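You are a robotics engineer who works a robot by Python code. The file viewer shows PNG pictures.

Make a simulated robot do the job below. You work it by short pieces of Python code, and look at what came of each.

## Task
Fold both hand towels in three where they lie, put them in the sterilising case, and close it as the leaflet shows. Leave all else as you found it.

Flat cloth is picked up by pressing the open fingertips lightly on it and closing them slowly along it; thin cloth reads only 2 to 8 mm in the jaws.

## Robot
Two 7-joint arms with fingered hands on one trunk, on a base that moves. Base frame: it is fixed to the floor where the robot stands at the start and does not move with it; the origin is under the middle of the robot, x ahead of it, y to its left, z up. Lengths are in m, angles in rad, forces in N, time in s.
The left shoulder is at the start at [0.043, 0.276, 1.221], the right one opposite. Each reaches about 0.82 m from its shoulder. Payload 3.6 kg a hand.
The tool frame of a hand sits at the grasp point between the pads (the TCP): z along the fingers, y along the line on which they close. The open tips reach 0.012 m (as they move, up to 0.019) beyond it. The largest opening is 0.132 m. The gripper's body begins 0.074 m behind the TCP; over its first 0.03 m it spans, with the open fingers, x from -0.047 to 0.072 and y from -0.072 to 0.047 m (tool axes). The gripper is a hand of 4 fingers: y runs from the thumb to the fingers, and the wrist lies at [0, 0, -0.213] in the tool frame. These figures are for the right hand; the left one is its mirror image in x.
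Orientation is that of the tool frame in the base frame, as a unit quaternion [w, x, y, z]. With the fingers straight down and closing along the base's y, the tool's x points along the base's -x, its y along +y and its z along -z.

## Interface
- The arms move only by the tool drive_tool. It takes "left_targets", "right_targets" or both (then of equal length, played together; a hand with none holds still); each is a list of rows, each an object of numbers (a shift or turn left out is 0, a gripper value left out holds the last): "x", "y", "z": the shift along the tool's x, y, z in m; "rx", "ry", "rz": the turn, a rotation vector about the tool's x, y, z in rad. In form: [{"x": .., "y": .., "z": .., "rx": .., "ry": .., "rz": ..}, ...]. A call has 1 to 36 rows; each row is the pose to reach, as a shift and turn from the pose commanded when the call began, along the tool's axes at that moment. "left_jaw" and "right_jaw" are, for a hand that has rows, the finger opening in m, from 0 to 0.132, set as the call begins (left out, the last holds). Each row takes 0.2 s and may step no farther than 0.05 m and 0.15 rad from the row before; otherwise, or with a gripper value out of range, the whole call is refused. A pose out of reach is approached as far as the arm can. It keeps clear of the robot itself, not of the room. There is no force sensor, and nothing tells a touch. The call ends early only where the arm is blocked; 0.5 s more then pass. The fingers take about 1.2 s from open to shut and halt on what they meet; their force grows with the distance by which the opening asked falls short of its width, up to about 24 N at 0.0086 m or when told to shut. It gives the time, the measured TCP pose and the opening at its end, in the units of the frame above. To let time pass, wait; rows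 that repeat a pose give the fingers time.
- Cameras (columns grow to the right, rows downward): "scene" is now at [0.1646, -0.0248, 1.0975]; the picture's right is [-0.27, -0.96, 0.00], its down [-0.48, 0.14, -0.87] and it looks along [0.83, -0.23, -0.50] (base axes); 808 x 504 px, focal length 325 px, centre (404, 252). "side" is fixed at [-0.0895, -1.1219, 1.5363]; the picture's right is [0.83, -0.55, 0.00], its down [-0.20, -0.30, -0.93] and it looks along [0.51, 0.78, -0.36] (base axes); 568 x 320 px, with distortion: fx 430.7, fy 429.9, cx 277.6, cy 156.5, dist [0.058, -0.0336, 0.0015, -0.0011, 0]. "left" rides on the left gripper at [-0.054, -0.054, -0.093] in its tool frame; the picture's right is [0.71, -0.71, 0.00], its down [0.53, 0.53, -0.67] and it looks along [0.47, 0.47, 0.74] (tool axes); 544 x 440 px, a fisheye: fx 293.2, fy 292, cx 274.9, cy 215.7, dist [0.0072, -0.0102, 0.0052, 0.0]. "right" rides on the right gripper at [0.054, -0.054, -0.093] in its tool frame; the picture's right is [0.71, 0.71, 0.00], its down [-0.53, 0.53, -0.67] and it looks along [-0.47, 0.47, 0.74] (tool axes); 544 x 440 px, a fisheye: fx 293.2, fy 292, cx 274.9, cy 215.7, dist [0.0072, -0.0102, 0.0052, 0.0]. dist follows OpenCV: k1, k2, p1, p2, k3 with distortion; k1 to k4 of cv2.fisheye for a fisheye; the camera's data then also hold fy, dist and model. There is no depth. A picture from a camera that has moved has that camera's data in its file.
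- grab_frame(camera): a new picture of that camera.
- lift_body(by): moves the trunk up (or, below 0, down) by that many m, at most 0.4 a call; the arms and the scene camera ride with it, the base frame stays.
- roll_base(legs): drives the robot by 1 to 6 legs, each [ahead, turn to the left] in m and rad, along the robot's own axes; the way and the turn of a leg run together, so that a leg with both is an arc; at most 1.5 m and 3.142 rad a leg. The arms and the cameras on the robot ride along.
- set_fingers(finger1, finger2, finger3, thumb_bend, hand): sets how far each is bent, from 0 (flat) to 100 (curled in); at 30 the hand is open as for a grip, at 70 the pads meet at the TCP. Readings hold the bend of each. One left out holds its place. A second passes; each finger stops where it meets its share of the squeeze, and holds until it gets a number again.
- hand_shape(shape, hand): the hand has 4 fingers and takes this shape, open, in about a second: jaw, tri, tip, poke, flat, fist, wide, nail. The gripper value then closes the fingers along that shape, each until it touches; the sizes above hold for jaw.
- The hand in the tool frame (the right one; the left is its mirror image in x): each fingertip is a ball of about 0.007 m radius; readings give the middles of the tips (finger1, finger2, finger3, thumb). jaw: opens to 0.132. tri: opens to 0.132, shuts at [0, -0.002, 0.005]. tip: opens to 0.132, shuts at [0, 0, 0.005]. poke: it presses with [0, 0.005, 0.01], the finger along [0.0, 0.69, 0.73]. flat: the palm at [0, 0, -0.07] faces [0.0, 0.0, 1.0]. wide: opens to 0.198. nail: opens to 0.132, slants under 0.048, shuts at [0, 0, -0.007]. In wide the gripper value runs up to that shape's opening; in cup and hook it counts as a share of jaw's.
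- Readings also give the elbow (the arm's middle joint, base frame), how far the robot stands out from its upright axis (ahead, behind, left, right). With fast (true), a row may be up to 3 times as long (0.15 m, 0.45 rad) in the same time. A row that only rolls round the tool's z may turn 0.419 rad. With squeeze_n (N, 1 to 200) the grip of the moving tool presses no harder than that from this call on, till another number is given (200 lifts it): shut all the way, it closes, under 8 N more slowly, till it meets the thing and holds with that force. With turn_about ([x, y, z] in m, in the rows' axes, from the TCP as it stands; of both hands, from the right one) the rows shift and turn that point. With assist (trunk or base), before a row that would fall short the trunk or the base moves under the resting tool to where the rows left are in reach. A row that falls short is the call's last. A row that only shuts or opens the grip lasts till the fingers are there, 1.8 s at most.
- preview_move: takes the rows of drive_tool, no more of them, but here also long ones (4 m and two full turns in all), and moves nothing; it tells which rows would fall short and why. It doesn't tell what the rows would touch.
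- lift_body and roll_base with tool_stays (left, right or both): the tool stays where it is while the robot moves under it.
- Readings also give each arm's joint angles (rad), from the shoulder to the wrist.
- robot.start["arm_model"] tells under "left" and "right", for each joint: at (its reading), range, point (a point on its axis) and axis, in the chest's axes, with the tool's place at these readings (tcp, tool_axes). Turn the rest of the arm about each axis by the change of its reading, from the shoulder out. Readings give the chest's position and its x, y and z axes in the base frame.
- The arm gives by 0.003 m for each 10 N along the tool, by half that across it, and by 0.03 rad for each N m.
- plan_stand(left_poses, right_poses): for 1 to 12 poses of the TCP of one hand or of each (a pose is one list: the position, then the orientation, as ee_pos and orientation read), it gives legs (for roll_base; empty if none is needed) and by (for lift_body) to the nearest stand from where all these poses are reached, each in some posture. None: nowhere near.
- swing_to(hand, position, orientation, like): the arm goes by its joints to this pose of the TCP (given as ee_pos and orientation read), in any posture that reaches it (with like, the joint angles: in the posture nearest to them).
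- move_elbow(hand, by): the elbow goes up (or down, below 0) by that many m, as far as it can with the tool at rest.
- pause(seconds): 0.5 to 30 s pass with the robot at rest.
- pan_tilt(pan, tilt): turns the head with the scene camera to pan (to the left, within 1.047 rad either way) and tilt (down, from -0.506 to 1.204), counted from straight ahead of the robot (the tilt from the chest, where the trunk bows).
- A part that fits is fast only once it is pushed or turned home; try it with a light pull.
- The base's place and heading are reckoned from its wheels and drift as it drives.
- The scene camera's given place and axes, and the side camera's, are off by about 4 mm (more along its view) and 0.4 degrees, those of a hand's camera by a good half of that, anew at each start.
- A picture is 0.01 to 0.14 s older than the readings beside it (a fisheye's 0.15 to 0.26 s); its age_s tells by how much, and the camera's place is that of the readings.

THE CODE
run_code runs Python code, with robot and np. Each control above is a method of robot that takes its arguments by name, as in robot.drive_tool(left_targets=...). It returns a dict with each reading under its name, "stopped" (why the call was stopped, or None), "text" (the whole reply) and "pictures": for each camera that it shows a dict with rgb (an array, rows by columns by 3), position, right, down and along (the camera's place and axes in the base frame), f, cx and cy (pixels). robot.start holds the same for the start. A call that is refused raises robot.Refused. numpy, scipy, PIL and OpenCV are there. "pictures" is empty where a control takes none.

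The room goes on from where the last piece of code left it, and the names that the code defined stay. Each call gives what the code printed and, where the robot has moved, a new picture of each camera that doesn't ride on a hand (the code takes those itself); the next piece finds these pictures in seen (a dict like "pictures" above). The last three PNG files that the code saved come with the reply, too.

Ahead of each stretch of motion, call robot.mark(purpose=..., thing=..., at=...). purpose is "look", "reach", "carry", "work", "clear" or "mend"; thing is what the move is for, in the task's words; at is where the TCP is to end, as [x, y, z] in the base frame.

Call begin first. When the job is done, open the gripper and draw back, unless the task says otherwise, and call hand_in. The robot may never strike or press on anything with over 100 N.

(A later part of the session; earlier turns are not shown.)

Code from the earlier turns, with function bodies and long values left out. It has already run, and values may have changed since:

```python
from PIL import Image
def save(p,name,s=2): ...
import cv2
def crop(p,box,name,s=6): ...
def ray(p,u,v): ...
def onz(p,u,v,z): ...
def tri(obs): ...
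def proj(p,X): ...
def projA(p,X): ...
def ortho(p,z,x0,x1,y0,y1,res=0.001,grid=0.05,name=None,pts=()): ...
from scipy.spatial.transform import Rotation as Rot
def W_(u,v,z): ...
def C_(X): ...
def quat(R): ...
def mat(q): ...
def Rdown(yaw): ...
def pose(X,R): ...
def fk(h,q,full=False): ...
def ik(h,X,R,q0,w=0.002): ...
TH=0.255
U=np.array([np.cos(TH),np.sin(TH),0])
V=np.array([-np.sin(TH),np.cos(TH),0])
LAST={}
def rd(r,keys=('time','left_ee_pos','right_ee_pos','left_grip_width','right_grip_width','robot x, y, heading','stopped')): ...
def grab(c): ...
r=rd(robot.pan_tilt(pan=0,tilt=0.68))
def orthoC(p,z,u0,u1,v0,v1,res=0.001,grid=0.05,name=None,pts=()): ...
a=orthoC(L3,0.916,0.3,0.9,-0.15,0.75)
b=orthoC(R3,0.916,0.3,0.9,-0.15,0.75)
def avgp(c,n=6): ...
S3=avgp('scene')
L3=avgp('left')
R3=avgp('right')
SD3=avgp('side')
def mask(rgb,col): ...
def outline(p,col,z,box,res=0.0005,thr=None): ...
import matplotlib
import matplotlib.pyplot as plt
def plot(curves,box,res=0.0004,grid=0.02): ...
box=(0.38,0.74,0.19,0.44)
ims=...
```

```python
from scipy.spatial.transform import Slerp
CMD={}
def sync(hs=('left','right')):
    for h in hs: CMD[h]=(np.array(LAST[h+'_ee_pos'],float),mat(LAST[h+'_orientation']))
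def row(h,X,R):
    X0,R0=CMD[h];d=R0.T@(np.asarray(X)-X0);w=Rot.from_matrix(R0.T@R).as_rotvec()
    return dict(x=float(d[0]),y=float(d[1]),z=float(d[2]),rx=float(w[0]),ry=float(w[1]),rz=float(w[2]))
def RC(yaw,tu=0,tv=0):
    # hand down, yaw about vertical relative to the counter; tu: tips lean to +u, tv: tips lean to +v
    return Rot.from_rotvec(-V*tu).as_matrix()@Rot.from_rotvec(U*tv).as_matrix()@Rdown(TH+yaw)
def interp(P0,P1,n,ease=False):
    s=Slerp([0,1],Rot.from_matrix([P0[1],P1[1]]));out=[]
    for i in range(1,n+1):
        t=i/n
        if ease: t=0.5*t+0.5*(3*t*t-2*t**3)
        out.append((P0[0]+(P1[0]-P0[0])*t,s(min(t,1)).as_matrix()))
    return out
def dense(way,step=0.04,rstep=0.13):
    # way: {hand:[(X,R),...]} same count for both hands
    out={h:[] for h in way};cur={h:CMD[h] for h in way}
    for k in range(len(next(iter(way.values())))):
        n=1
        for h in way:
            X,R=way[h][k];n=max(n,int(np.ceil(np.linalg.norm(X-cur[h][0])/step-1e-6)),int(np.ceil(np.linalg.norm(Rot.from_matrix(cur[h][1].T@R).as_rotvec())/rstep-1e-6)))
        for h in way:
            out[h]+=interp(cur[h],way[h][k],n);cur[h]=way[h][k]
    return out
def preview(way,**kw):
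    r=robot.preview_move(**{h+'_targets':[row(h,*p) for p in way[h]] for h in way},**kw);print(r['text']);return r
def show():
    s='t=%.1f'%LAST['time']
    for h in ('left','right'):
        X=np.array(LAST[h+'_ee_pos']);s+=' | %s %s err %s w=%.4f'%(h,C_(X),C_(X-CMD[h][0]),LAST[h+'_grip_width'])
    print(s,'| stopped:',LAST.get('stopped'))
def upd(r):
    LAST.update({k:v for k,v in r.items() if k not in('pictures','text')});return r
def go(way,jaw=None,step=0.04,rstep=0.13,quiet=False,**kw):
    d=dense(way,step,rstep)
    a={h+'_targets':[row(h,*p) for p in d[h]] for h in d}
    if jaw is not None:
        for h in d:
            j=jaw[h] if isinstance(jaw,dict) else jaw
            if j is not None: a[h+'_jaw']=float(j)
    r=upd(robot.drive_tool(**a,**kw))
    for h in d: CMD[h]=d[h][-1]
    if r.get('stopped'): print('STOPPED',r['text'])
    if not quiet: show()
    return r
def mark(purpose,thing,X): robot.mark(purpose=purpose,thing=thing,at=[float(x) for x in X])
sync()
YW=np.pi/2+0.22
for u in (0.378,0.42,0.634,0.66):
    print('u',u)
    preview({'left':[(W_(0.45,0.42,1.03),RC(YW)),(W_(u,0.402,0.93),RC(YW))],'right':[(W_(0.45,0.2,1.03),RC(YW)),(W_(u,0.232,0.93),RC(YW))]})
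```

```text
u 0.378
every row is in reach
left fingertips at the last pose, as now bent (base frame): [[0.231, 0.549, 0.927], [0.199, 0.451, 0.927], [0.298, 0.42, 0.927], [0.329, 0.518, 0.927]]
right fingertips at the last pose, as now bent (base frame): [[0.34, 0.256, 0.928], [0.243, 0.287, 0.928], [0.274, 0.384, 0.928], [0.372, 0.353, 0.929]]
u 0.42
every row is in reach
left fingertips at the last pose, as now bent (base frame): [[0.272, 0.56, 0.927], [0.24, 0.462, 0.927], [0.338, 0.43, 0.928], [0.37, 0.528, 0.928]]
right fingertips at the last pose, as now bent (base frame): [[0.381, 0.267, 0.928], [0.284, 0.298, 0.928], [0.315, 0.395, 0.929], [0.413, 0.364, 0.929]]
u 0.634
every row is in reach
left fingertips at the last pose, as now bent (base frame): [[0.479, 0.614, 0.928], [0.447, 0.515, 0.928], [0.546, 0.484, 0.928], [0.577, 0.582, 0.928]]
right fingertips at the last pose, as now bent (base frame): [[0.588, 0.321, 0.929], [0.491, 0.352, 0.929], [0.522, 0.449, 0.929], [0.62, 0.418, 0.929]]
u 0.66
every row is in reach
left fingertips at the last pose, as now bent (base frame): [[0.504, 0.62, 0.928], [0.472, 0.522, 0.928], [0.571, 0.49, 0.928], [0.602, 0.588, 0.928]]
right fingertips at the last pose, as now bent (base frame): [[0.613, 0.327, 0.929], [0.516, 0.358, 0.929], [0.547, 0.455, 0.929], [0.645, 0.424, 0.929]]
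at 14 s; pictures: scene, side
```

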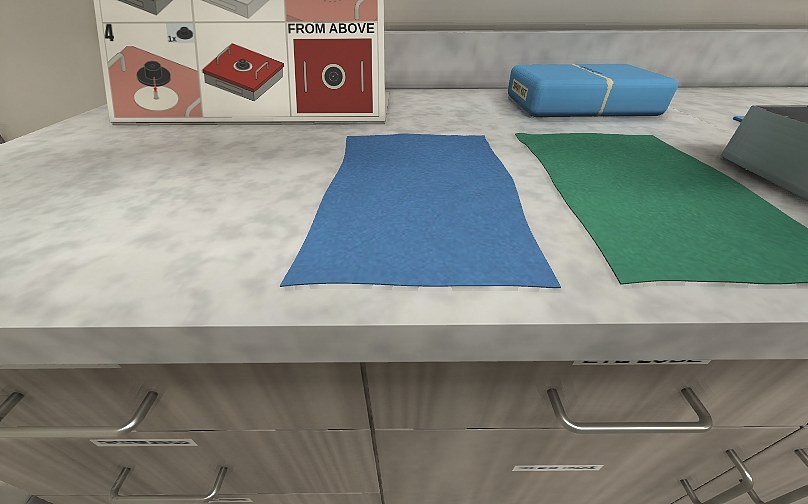

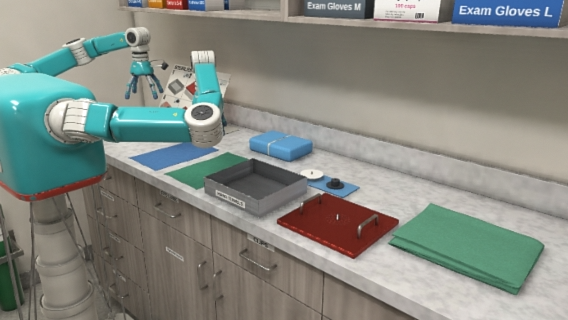

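```python
for u in (0.675,0.69):
    preview({'left':[(W_(0.45,0.42,1.03),RC(YW)),(W_(u,0.392,0.93),RC(YW))],'right':[(W_(0.45,0.2,1.03),RC(YW)),(W_(u,0.228,0.93),RC(YW))]})
mark('reach','blue hand towel, near corners',W_(0.425,0.402,0.95))
upd(robot.hand_shape(shape='tip',hand='left'));upd(robot.hand_shape(shape='tip',hand='right'))
print(LAST['left_bend'],LAST['left_fingertips'],LAST['right_fingertips'])
go({'left':[(W_(0.435,0.41,1.01),RC(YW)),(W_(0.425,0.402,0.95),RC(YW))],'right':[(W_(0.435,0.215,1.01),RC(YW)),(W_(0.422,0.236,0.95),RC(YW))]},jaw=0.03)
print(LAST['left_bend'],LAST['left_fingertips'],LAST['right_fingertips'],LAST['left_joint angles'],LAST['right_joint angles'])
def tips(h):
    return np.array(LAST[h+'_ee_pos'])+np.array(LAST[h+'_fingertips'])@mat(LAST[h+'_orientation']).T
def marked(p,pts,s=2):
    im=cv2.resize(p['rgb'],None,fx=s,fy=s,interpolation=cv2.INTER_CUBIC)
    for X in pts:
        u,v=proj(p,X)
        if abs(u)<5000 and abs(v)<5000: cv2.drawMarker(im,(int(round((u+0.5)*s-0.5)),int(round((v+0.5)*s-0.5))),(255,0,0),cv2.MARKER_CROSS,8,1)
    return im
S4=avgp('scene',3);L4=avgp('left',3);R4=avgp('right',3);T4=(tips('left'),tips('right'))
Image.fromarray(marked(S4,np.vstack(T4))).save('a.png')
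Image.fromarray(marked(L4,np.vstack(T4))).save('b.png');Image.fromarray(marked(R4,np.vstack(T4))).save('c.png')
```

```text
every row is in reach
left fingertips at the last pose, as now bent (base frame): [[0.521, 0.614, 0.928], [0.49, 0.516, 0.928], [0.588, 0.484, 0.928], [0.62, 0.582, 0.928]]
right fingertips at the last pose, as now bent (base frame): [[0.628, 0.327, 0.929], [0.531, 0.358, 0.929], [0.563, 0.455, 0.929], [0.66, 0.424, 0.929]]
left hand would fall short: row 2 (row 2: the arm is stretched; short by 0.017 m and 0.0 rad; the last pose is in reach with the trunk moved by -0.15 m; with assist the robot looks for a place from which the rows are in reach)
right hand would fall short: row 2 (row 2: the arm is stretched; short by 0.007 m and 0.0 rad; the last pose is in reach with the trunk moved by -0.05 m; with assist the robot looks for a place from which the rows are in reach)
left fingertips at the last pose, as now bent (base frame): [[0.536, 0.618, 0.928], [0.504, 0.52, 0.928], [0.602, 0.488, 0.928], [0.634, 0.586, 0.928]]
right fingertips at the last pose, as now bent (base frame): [[0.643, 0.331, 0.929], [0.546, 0.362, 0.929], [0.577, 0.459, 0.929], [0.675, 0.428, 0.929]]
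[6.0, 30.0, 6.0, 27.0] [[-0.0962, 0.0003, -0.0086], [0.0005, 0.0722, 0.0053], [0.096, -0.0007, -0.0089], [0.0001, -0.0722, 0.0051]] [[0.095, -0.0001, -0.008], [0.0001, 0.0721, 0.0044], [-0.0934, -0.0006, -0.0082], [0.0003, -0.073, 0.0042]]
t=19.8 | left [0.425  0.4026 0.9521] err [0.     0.0006 0.0021] w=0.0292 | right [0.4205 0.2355 0.954 ] err [-0.0015 -0.0005  0.004 ] w=0.0294 | stopped: None
[6.0, 61.0, 6.0, 62.0] [[-0.0968, 0.0005, -0.0103], [-0.0001, 0.0208, 0.004], [0.096, 0.0001, -0.0097], [-0.0002, -0.0208, 0.0063]] [[0.0907, -0.0008, -0.0041], [-0.0006, 0.0206, 0.0048], [-0.0903, 0.0005, -0.0032], [-0.0002, -0.0224, 0.0062]] [1.531, 0.665, -1.473, 2.005, -1.607, 1.361, 1.871] [1.26, 0.646, -1.182, 2.046, -1.749, 1.648, 1.381]
at 20 s; pictures: scene, side, a.png, b.png, c.png
```

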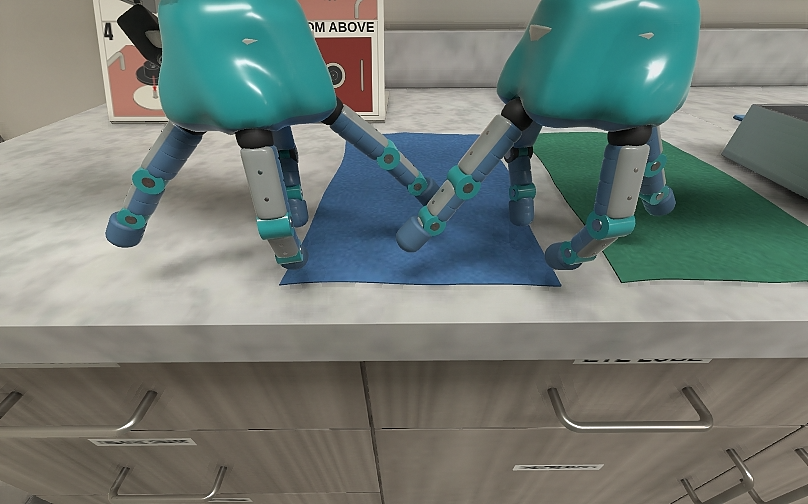

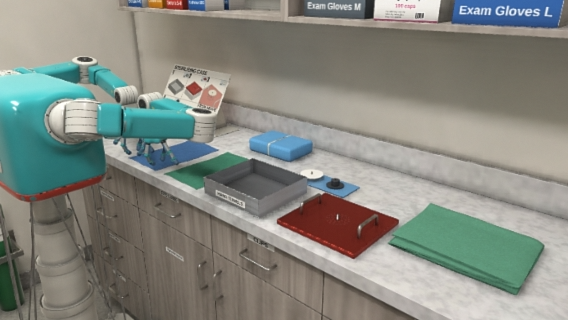

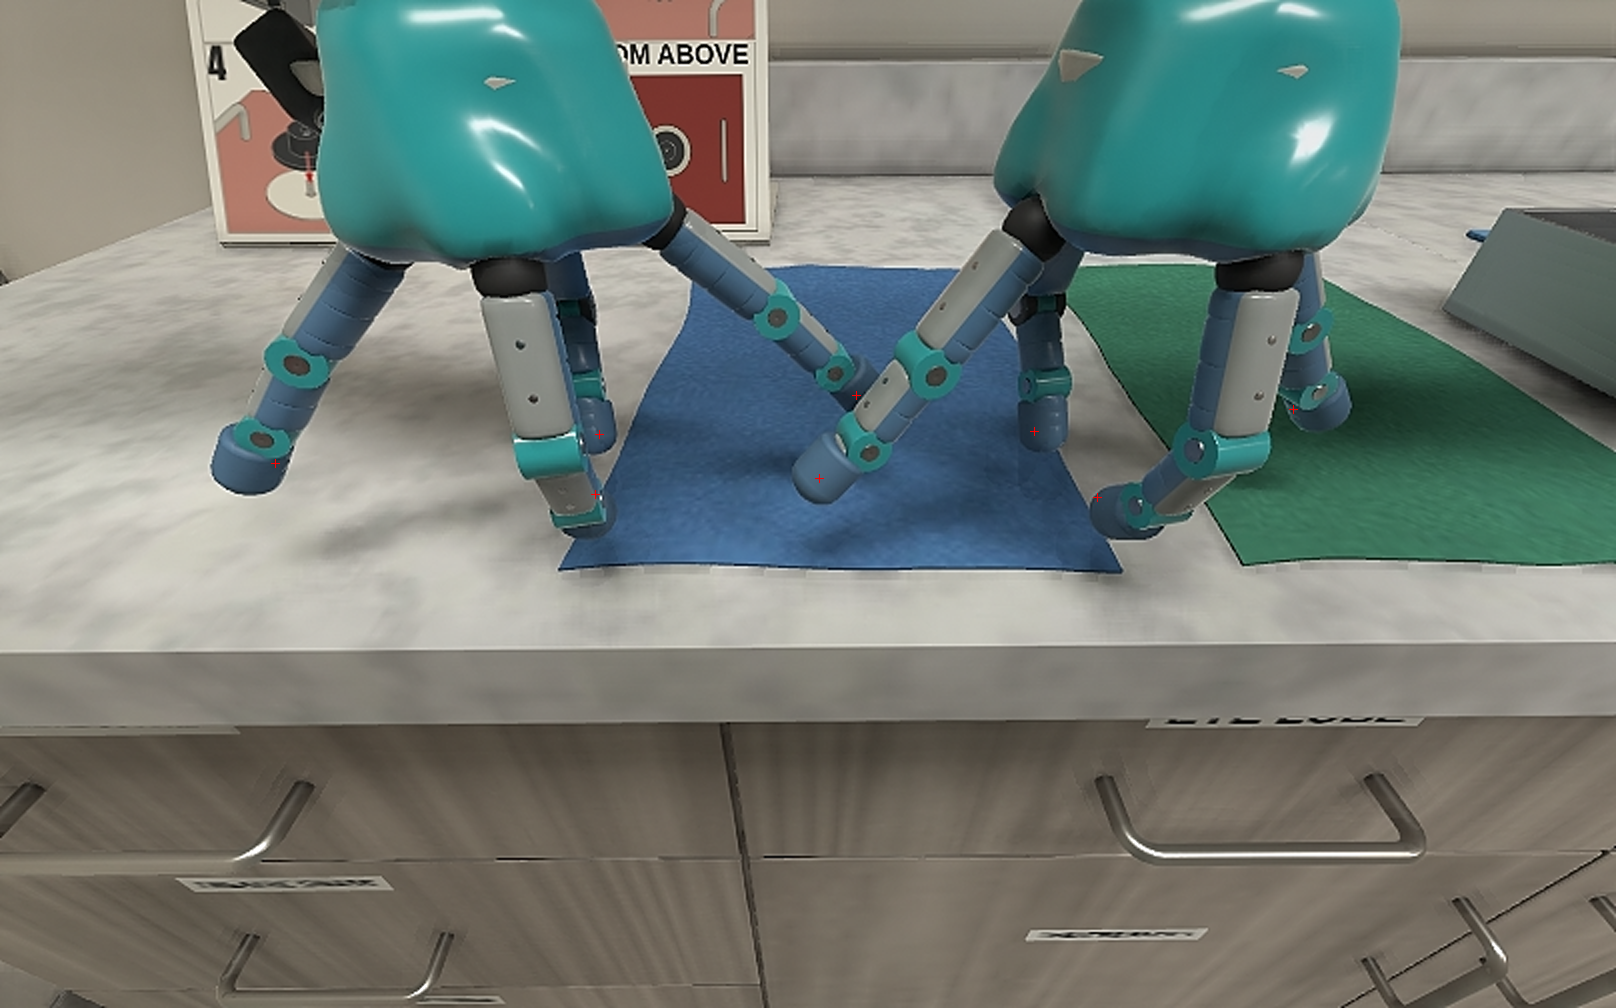

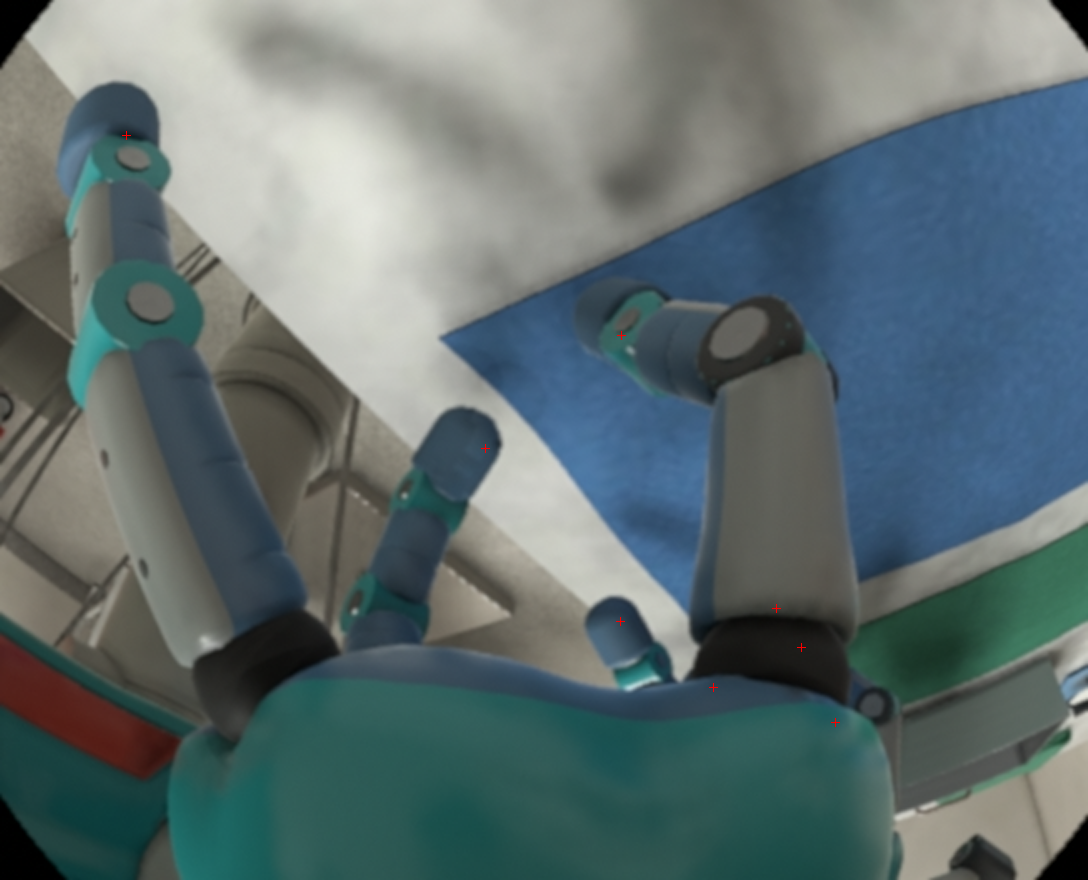

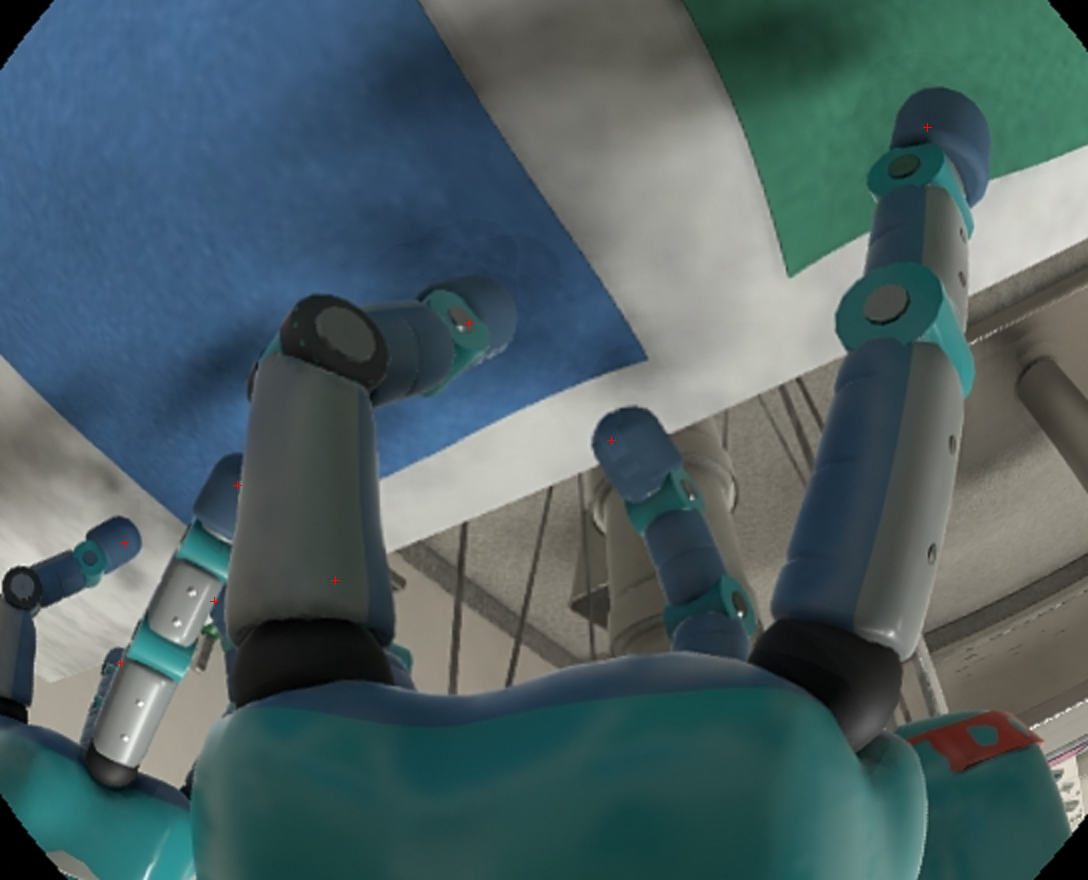

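```python
def px(u,v,s=2): return ((u+0.5)/s-0.5,(v+0.5)/s-0.5)
print('NL',[C_(tri([(L4,*px(439,338)),(S4,*px(559,570))])[0])],[C_(onz(L4,*px(439,338),z)) for z in (0.91,0.915,0.92)])
print('NR',[C_(tri([(R4,*px(647,360)),(S4,*px(1123,573))])[0])],[C_(onz(R4,*px(647,360),z)) for z in (0.91,0.915,0.92)])
print('gNL',[C_(tri([(R4,*px(790,277)),(S4,*px(1242,566))])[0])],[C_(onz(R4,*px(790,277),z)) for z in (0.91,0.915,0.92)])
ims=[plot([(outline(p,'blue',z,box,thr=30),c) for p,c in ((S3,(255,0,0)),(L3,(0,160,0)),(R3,(0,0,255)),(L4,(0,0,0)),(R4,(255,0,255)))],box) for z in (0.910,0.914,0.918)]
Image.fromarray(np.hstack(ims)).save('o1.png')
show()
for h in CMD: print([C_(t) for t in tips(h)], Rot.from_matrix(mat(LAST[h+'_orientation'])@CMD[h][1].T).as_rotvec())
```

```text
NL [array([0.3989, 0.4155, 0.9185])] [array([0.3945, 0.4116, 0.91  ]), array([0.3972, 0.4137, 0.915 ]), array([0.3999, 0.4158, 0.92  ])]
NR [array([0.3947, 0.2186, 0.92  ])] [array([0.389 , 0.2224, 0.91  ]), array([0.3924, 0.2214, 0.915 ]), array([0.3959, 0.2203, 0.92  ])]
gNL [array([0.3981, 0.1746, 0.9192])] [array([0.3933, 0.1751, 0.91  ]), array([0.3966, 0.1757, 0.915 ]), array([0.3999, 0.1764, 0.92  ])]
t=19.8 | left [0.425  0.4026 0.9521] err [0.     0.0006 0.0021] w=0.0292 | right [0.4205 0.2355 0.954 ] err [-0.0015 -0.0005  0.004 ] w=0.0294 | stopped: None
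[array([0.4036, 0.4971, 0.9621]), array([0.4047, 0.3982, 0.9481]), array([0.4456, 0.3089, 0.9621]), array([0.4453, 0.4073, 0.9458])] [-0.0027 -0.0007 -0.0025]
[array([0.4409, 0.1471, 0.958 ]), array([0.4003, 0.2317, 0.9492]), array([0.4005, 0.3236, 0.9573]), array([0.4424, 0.2406, 0.9478])] [ 0.0017 -0.001  -0.0025]
at 20 s; pictures: o1.png
```

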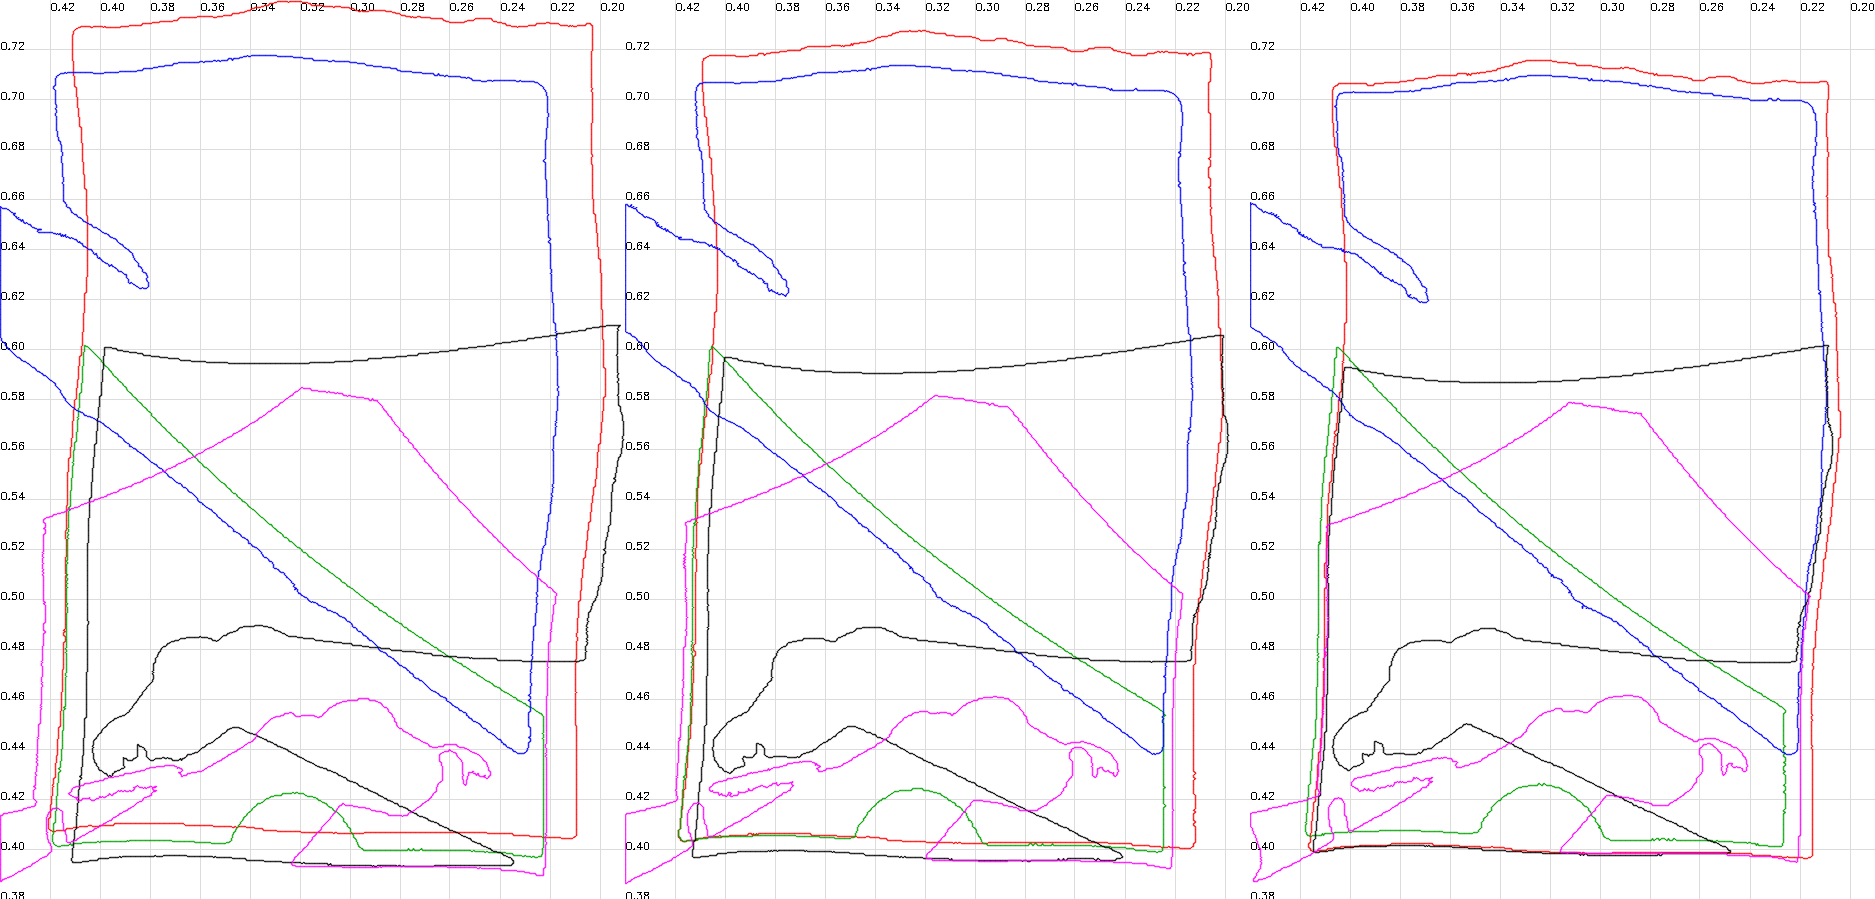

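```python
sync()
mark('reach','blue hand towel, near corners',W_(0.426,0.40,0.929))
def fing():
    for h in ('left','right'): print('  ',h,LAST[h+'_bend'],np.array(LAST[h+'_fingertips'])[[1,3]].ravel(),'tipz',tips(h)[:,2],'rot',C_(Rot.from_matrix(mat(LAST[h+'_orientation'])@CMD[h][1].T).as_rotvec()))
go({'left':[(W_(0.426,0.400,0.937),RC(YW)),(W_(0.426,0.400,0.929),RC(YW))],'right':[(W_(0.4225,0.236,0.937),RC(YW)),(W_(0.4225,0.236,0.929),RC(YW))]})
fing()
def look(box=None,s=3,hands=True):
    global Sx,Lx,Rx
    Sx=avgp('scene',3)
    if hands:
        Lx=avgp('left',2);Rx=avgp('right',2)
        Image.fromarray(cv2.resize(np.hstack([Lx['rgb'],Rx['rgb']]),None,fx=1.6,fy=1.6,interpolation=cv2.INTER_CUBIC)).save('b.png')
    crop(Sx,box or (150,90,700,340),'a.png',s)
look()
```

```text
t=20.7 | left [0.4268 0.3998 0.9329] err [ 0.0008 -0.0002  0.0039] w=0.0305 | right [0.4262 0.2371 0.9338] err [0.0037 0.0011 0.0048] w=0.0304 | stopped: None
   left [6.0, 62.0, 6.0, 61.0] [ 0.      0.0202  0.0051  0.0005 -0.0207  0.0044] tipz [0.9434 0.9277 0.9424 0.9286] rot [ 0.0028 -0.0029 -0.0025]
   right [11.0, 62.0, 11.0, 61.0] [ 0.      0.0197  0.0046  0.0006 -0.0209  0.0054] tipz [0.9378 0.929  0.9371 0.9286] rot [ 0.0027 -0.0085  0.0019]
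at 21 s; pictures: scene, side, b.png, a.png
```

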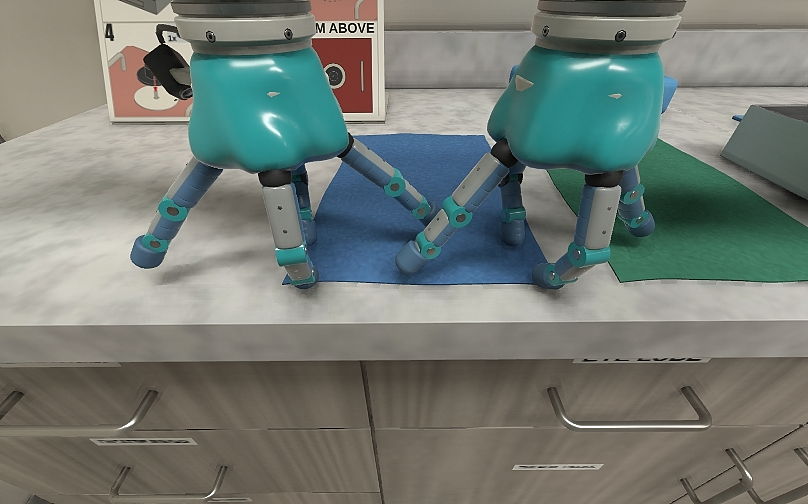

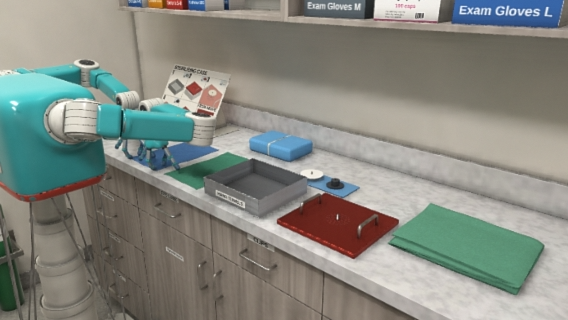

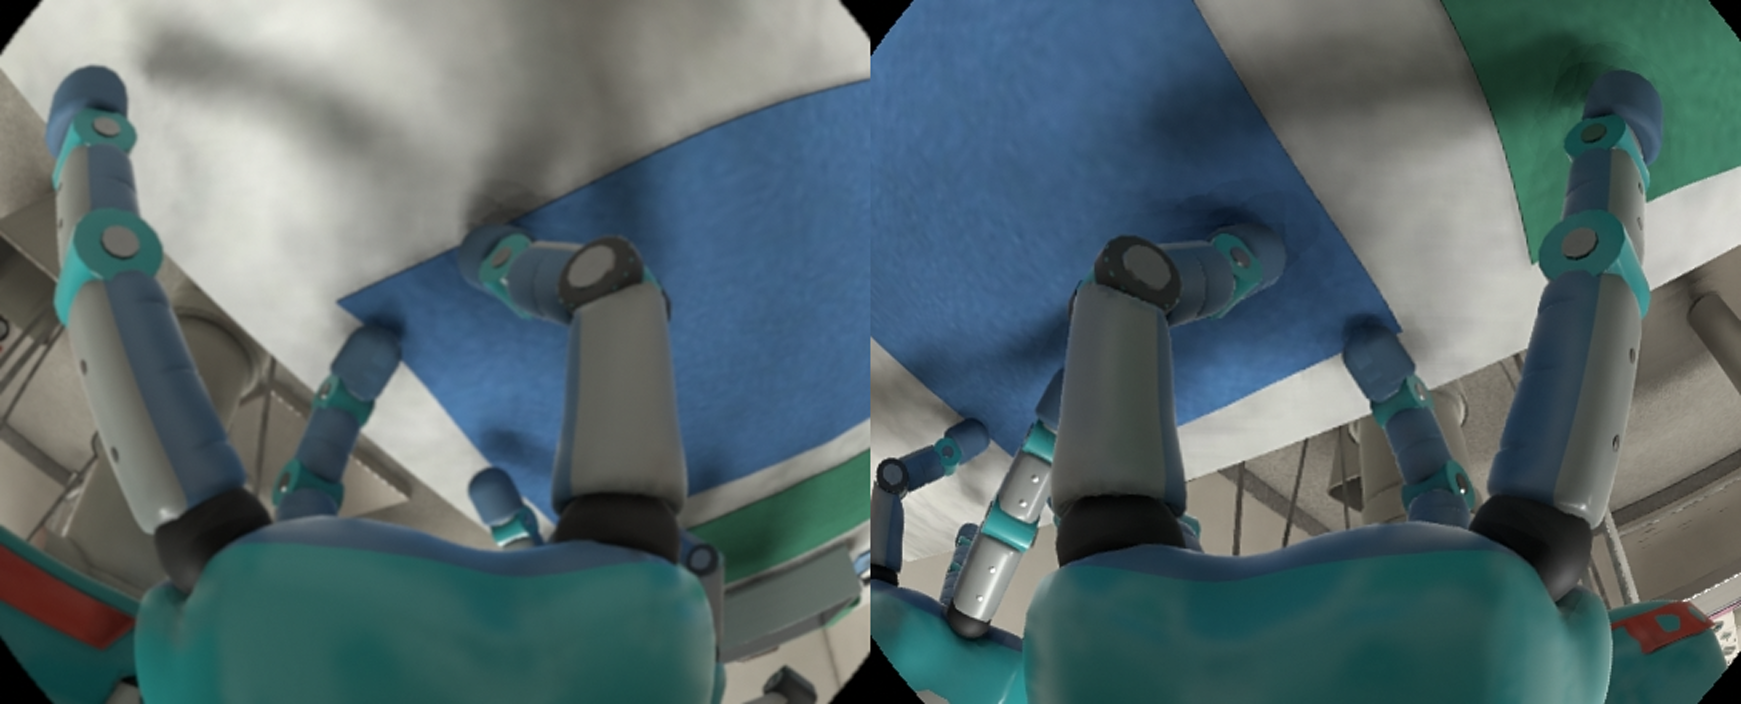

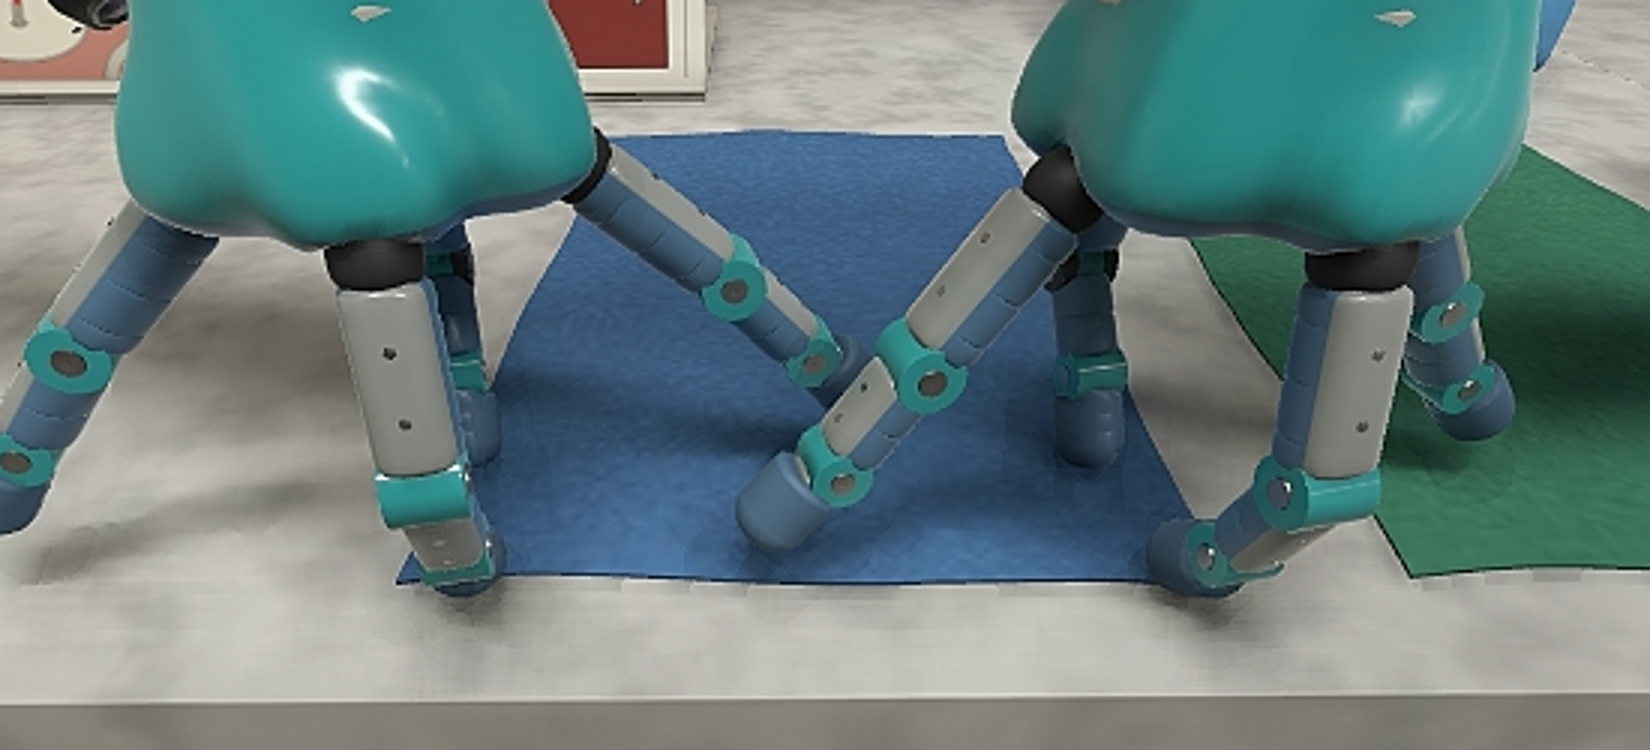

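```python
def rel(d,hs=('left','right')):
    return {h:[(CMD[h][0]+W_(*(d[h] if isinstance(d,dict) else d)),CMD[h][1])] for h in hs}
def rep(w,n): return {h:w[h]*n for h in w}
mark('work','blue hand towel: pinch the near corners',W_(0.426,0.40,0.932))
go(rep(rel((0,0,0.0012)),5),jaw=0.0,squeeze_n=7.5)
fing();look()
```

```text
t=22.2 | left [0.4257 0.3995 0.935 ] err [-0.0003 -0.0005  0.0048] w=0.0002 | right [0.4242 0.2375 0.9347] err [0.0017 0.0015 0.0045] w=0.0000 | stopped: None
   left [6.0, 68.0, 6.0, 70.0] [ 0.      0.0084  0.0065 -0.0002 -0.0063  0.0076] tipz [0.9453 0.9285 0.9447 0.9274] rot [ 0.0013 -0.0043 -0.0025]
   right [5.0, 68.0, 6.0, 70.0] [-0.0002  0.0089  0.0055  0.     -0.0051  0.0071] tipz [0.9435 0.9291 0.9428 0.9276] rot [ 0.0041 -0.0071  0.0019]
at 22 s; pictures: scene, side, b.png, a.png
```

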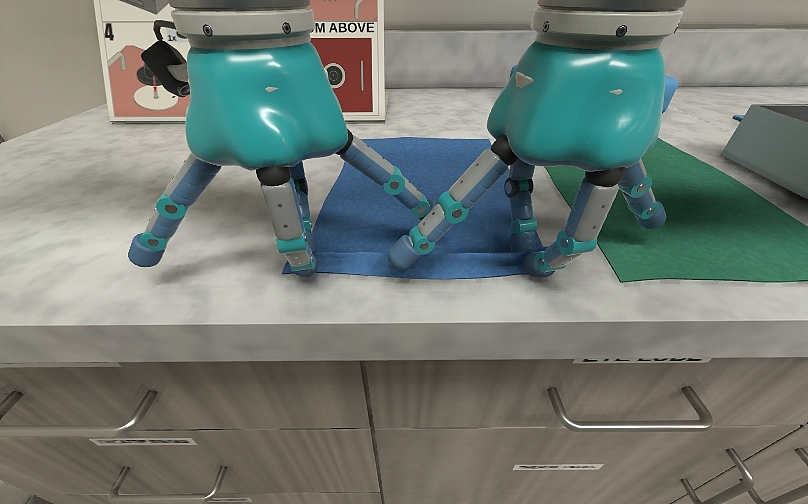

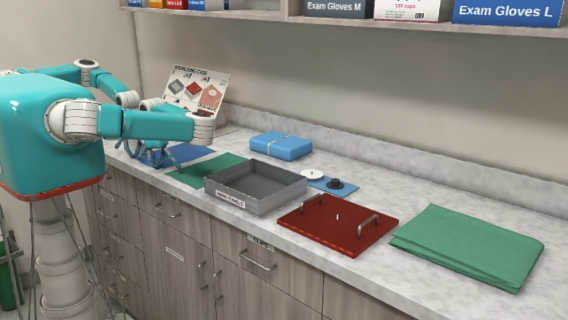

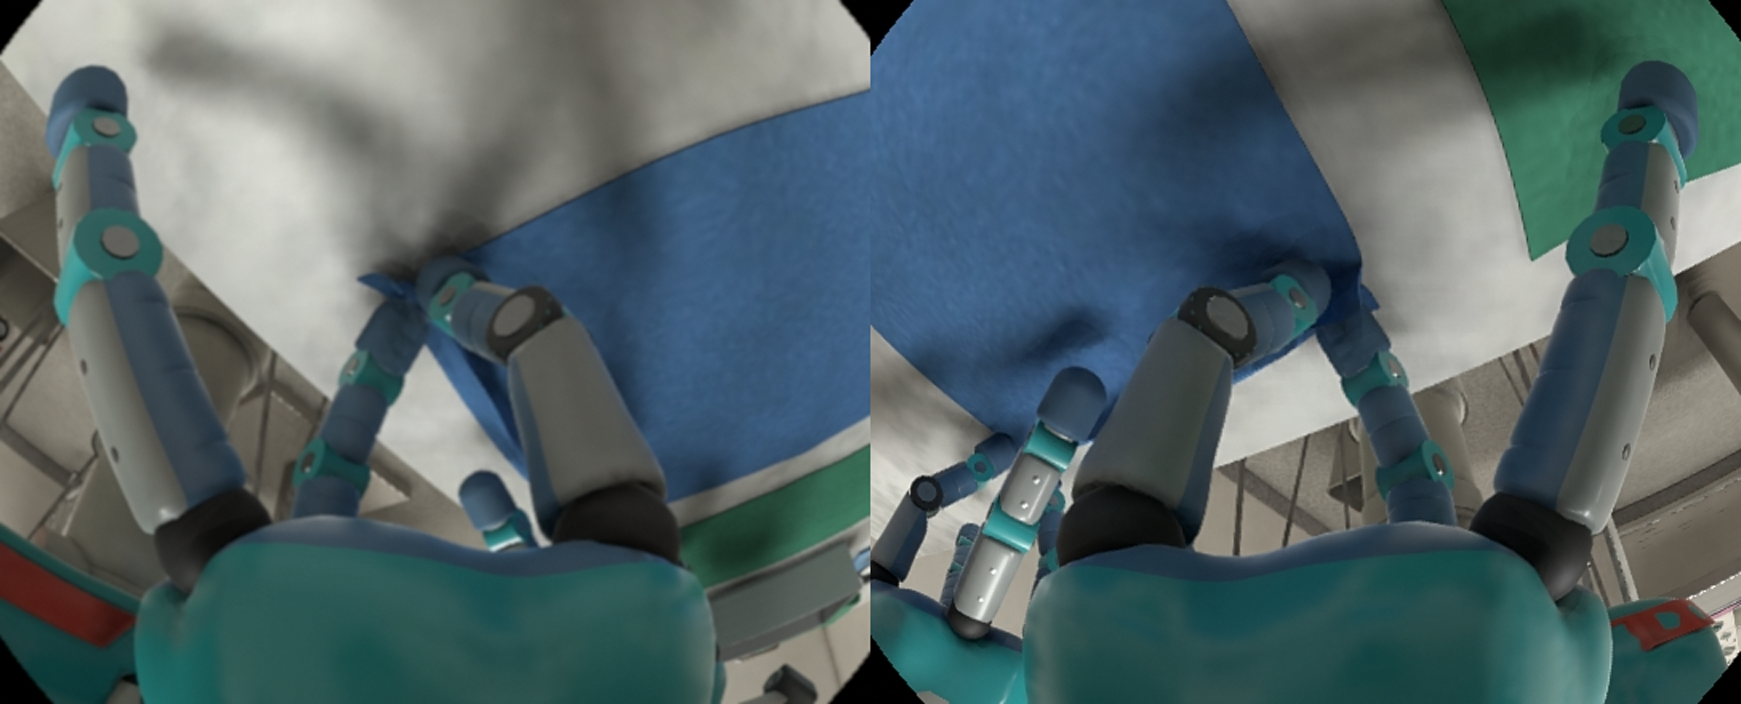

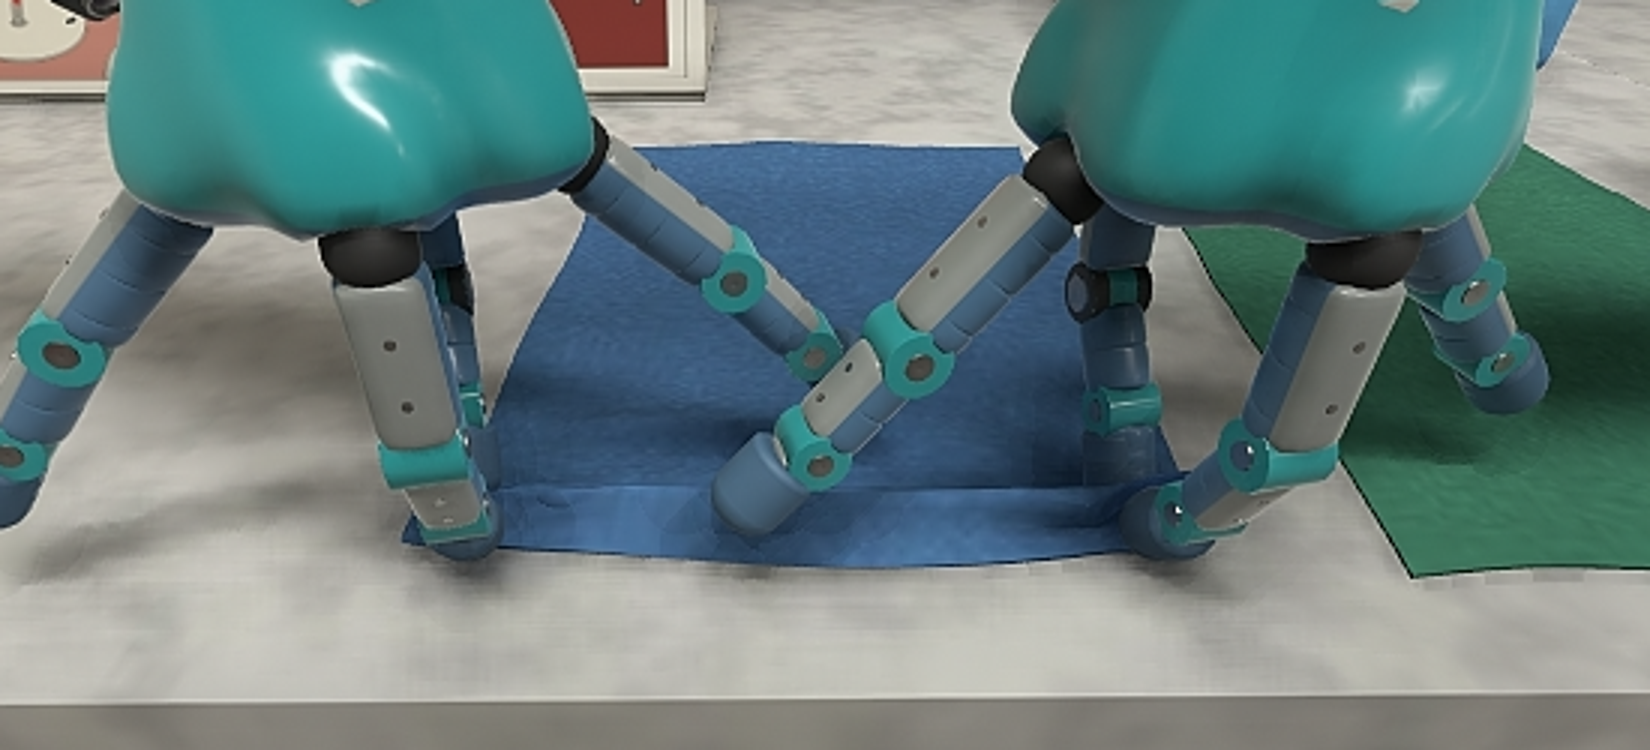

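```python
def both(pts,vl,vr,R=None,du=(0,0),dz=(0,0)):
    R=RC(YW) if R is None else R
    return {'left':[(W_(u+du[0],vl,z+dz[0]),R) for u,z in pts],'right':[(W_(u+du[1],vr,z+dz[1]),R) for u,z in pts]}
mark('work','blue hand towel: fold the near third over',W_(0.505,0.398,0.975))
go(both([(0.428,0.942),(0.436,0.958),(0.45,0.971),(0.468,0.979),(0.488,0.98),(0.505,0.975)],0.398,0.234,du=(0,-0.003)))
fing();look()
sd=avgp('side',3);crop(sd,(110,110,260,200),'c.png',8)
```

```text
t=24.9 | left [0.5057 0.3974 0.9757] err [ 0.0007 -0.0006  0.0007] w=0.0002 | right [0.5038 0.2353 0.9752] err [0.0018 0.0013 0.0002] w=0.0000 | stopped: None
   left [28.0, 69.0, 27.0, 70.0] [-0.0005  0.0081  0.0058  0.0004 -0.0049  0.0056] tipz [0.9712 0.9699 0.9709 0.9701] rot [ 0.0057  0.0027 -0.0008]
   right [28.0, 68.0, 27.0, 70.0] [-0.0002  0.0089  0.0055 -0.0003 -0.0051  0.0072] tipz [0.9713 0.9697 0.9715 0.968 ] rot [ 0.0014 -0.0014  0.0019]
at 25 s; pictures: scene, side, b.png, a.png, c.png
```

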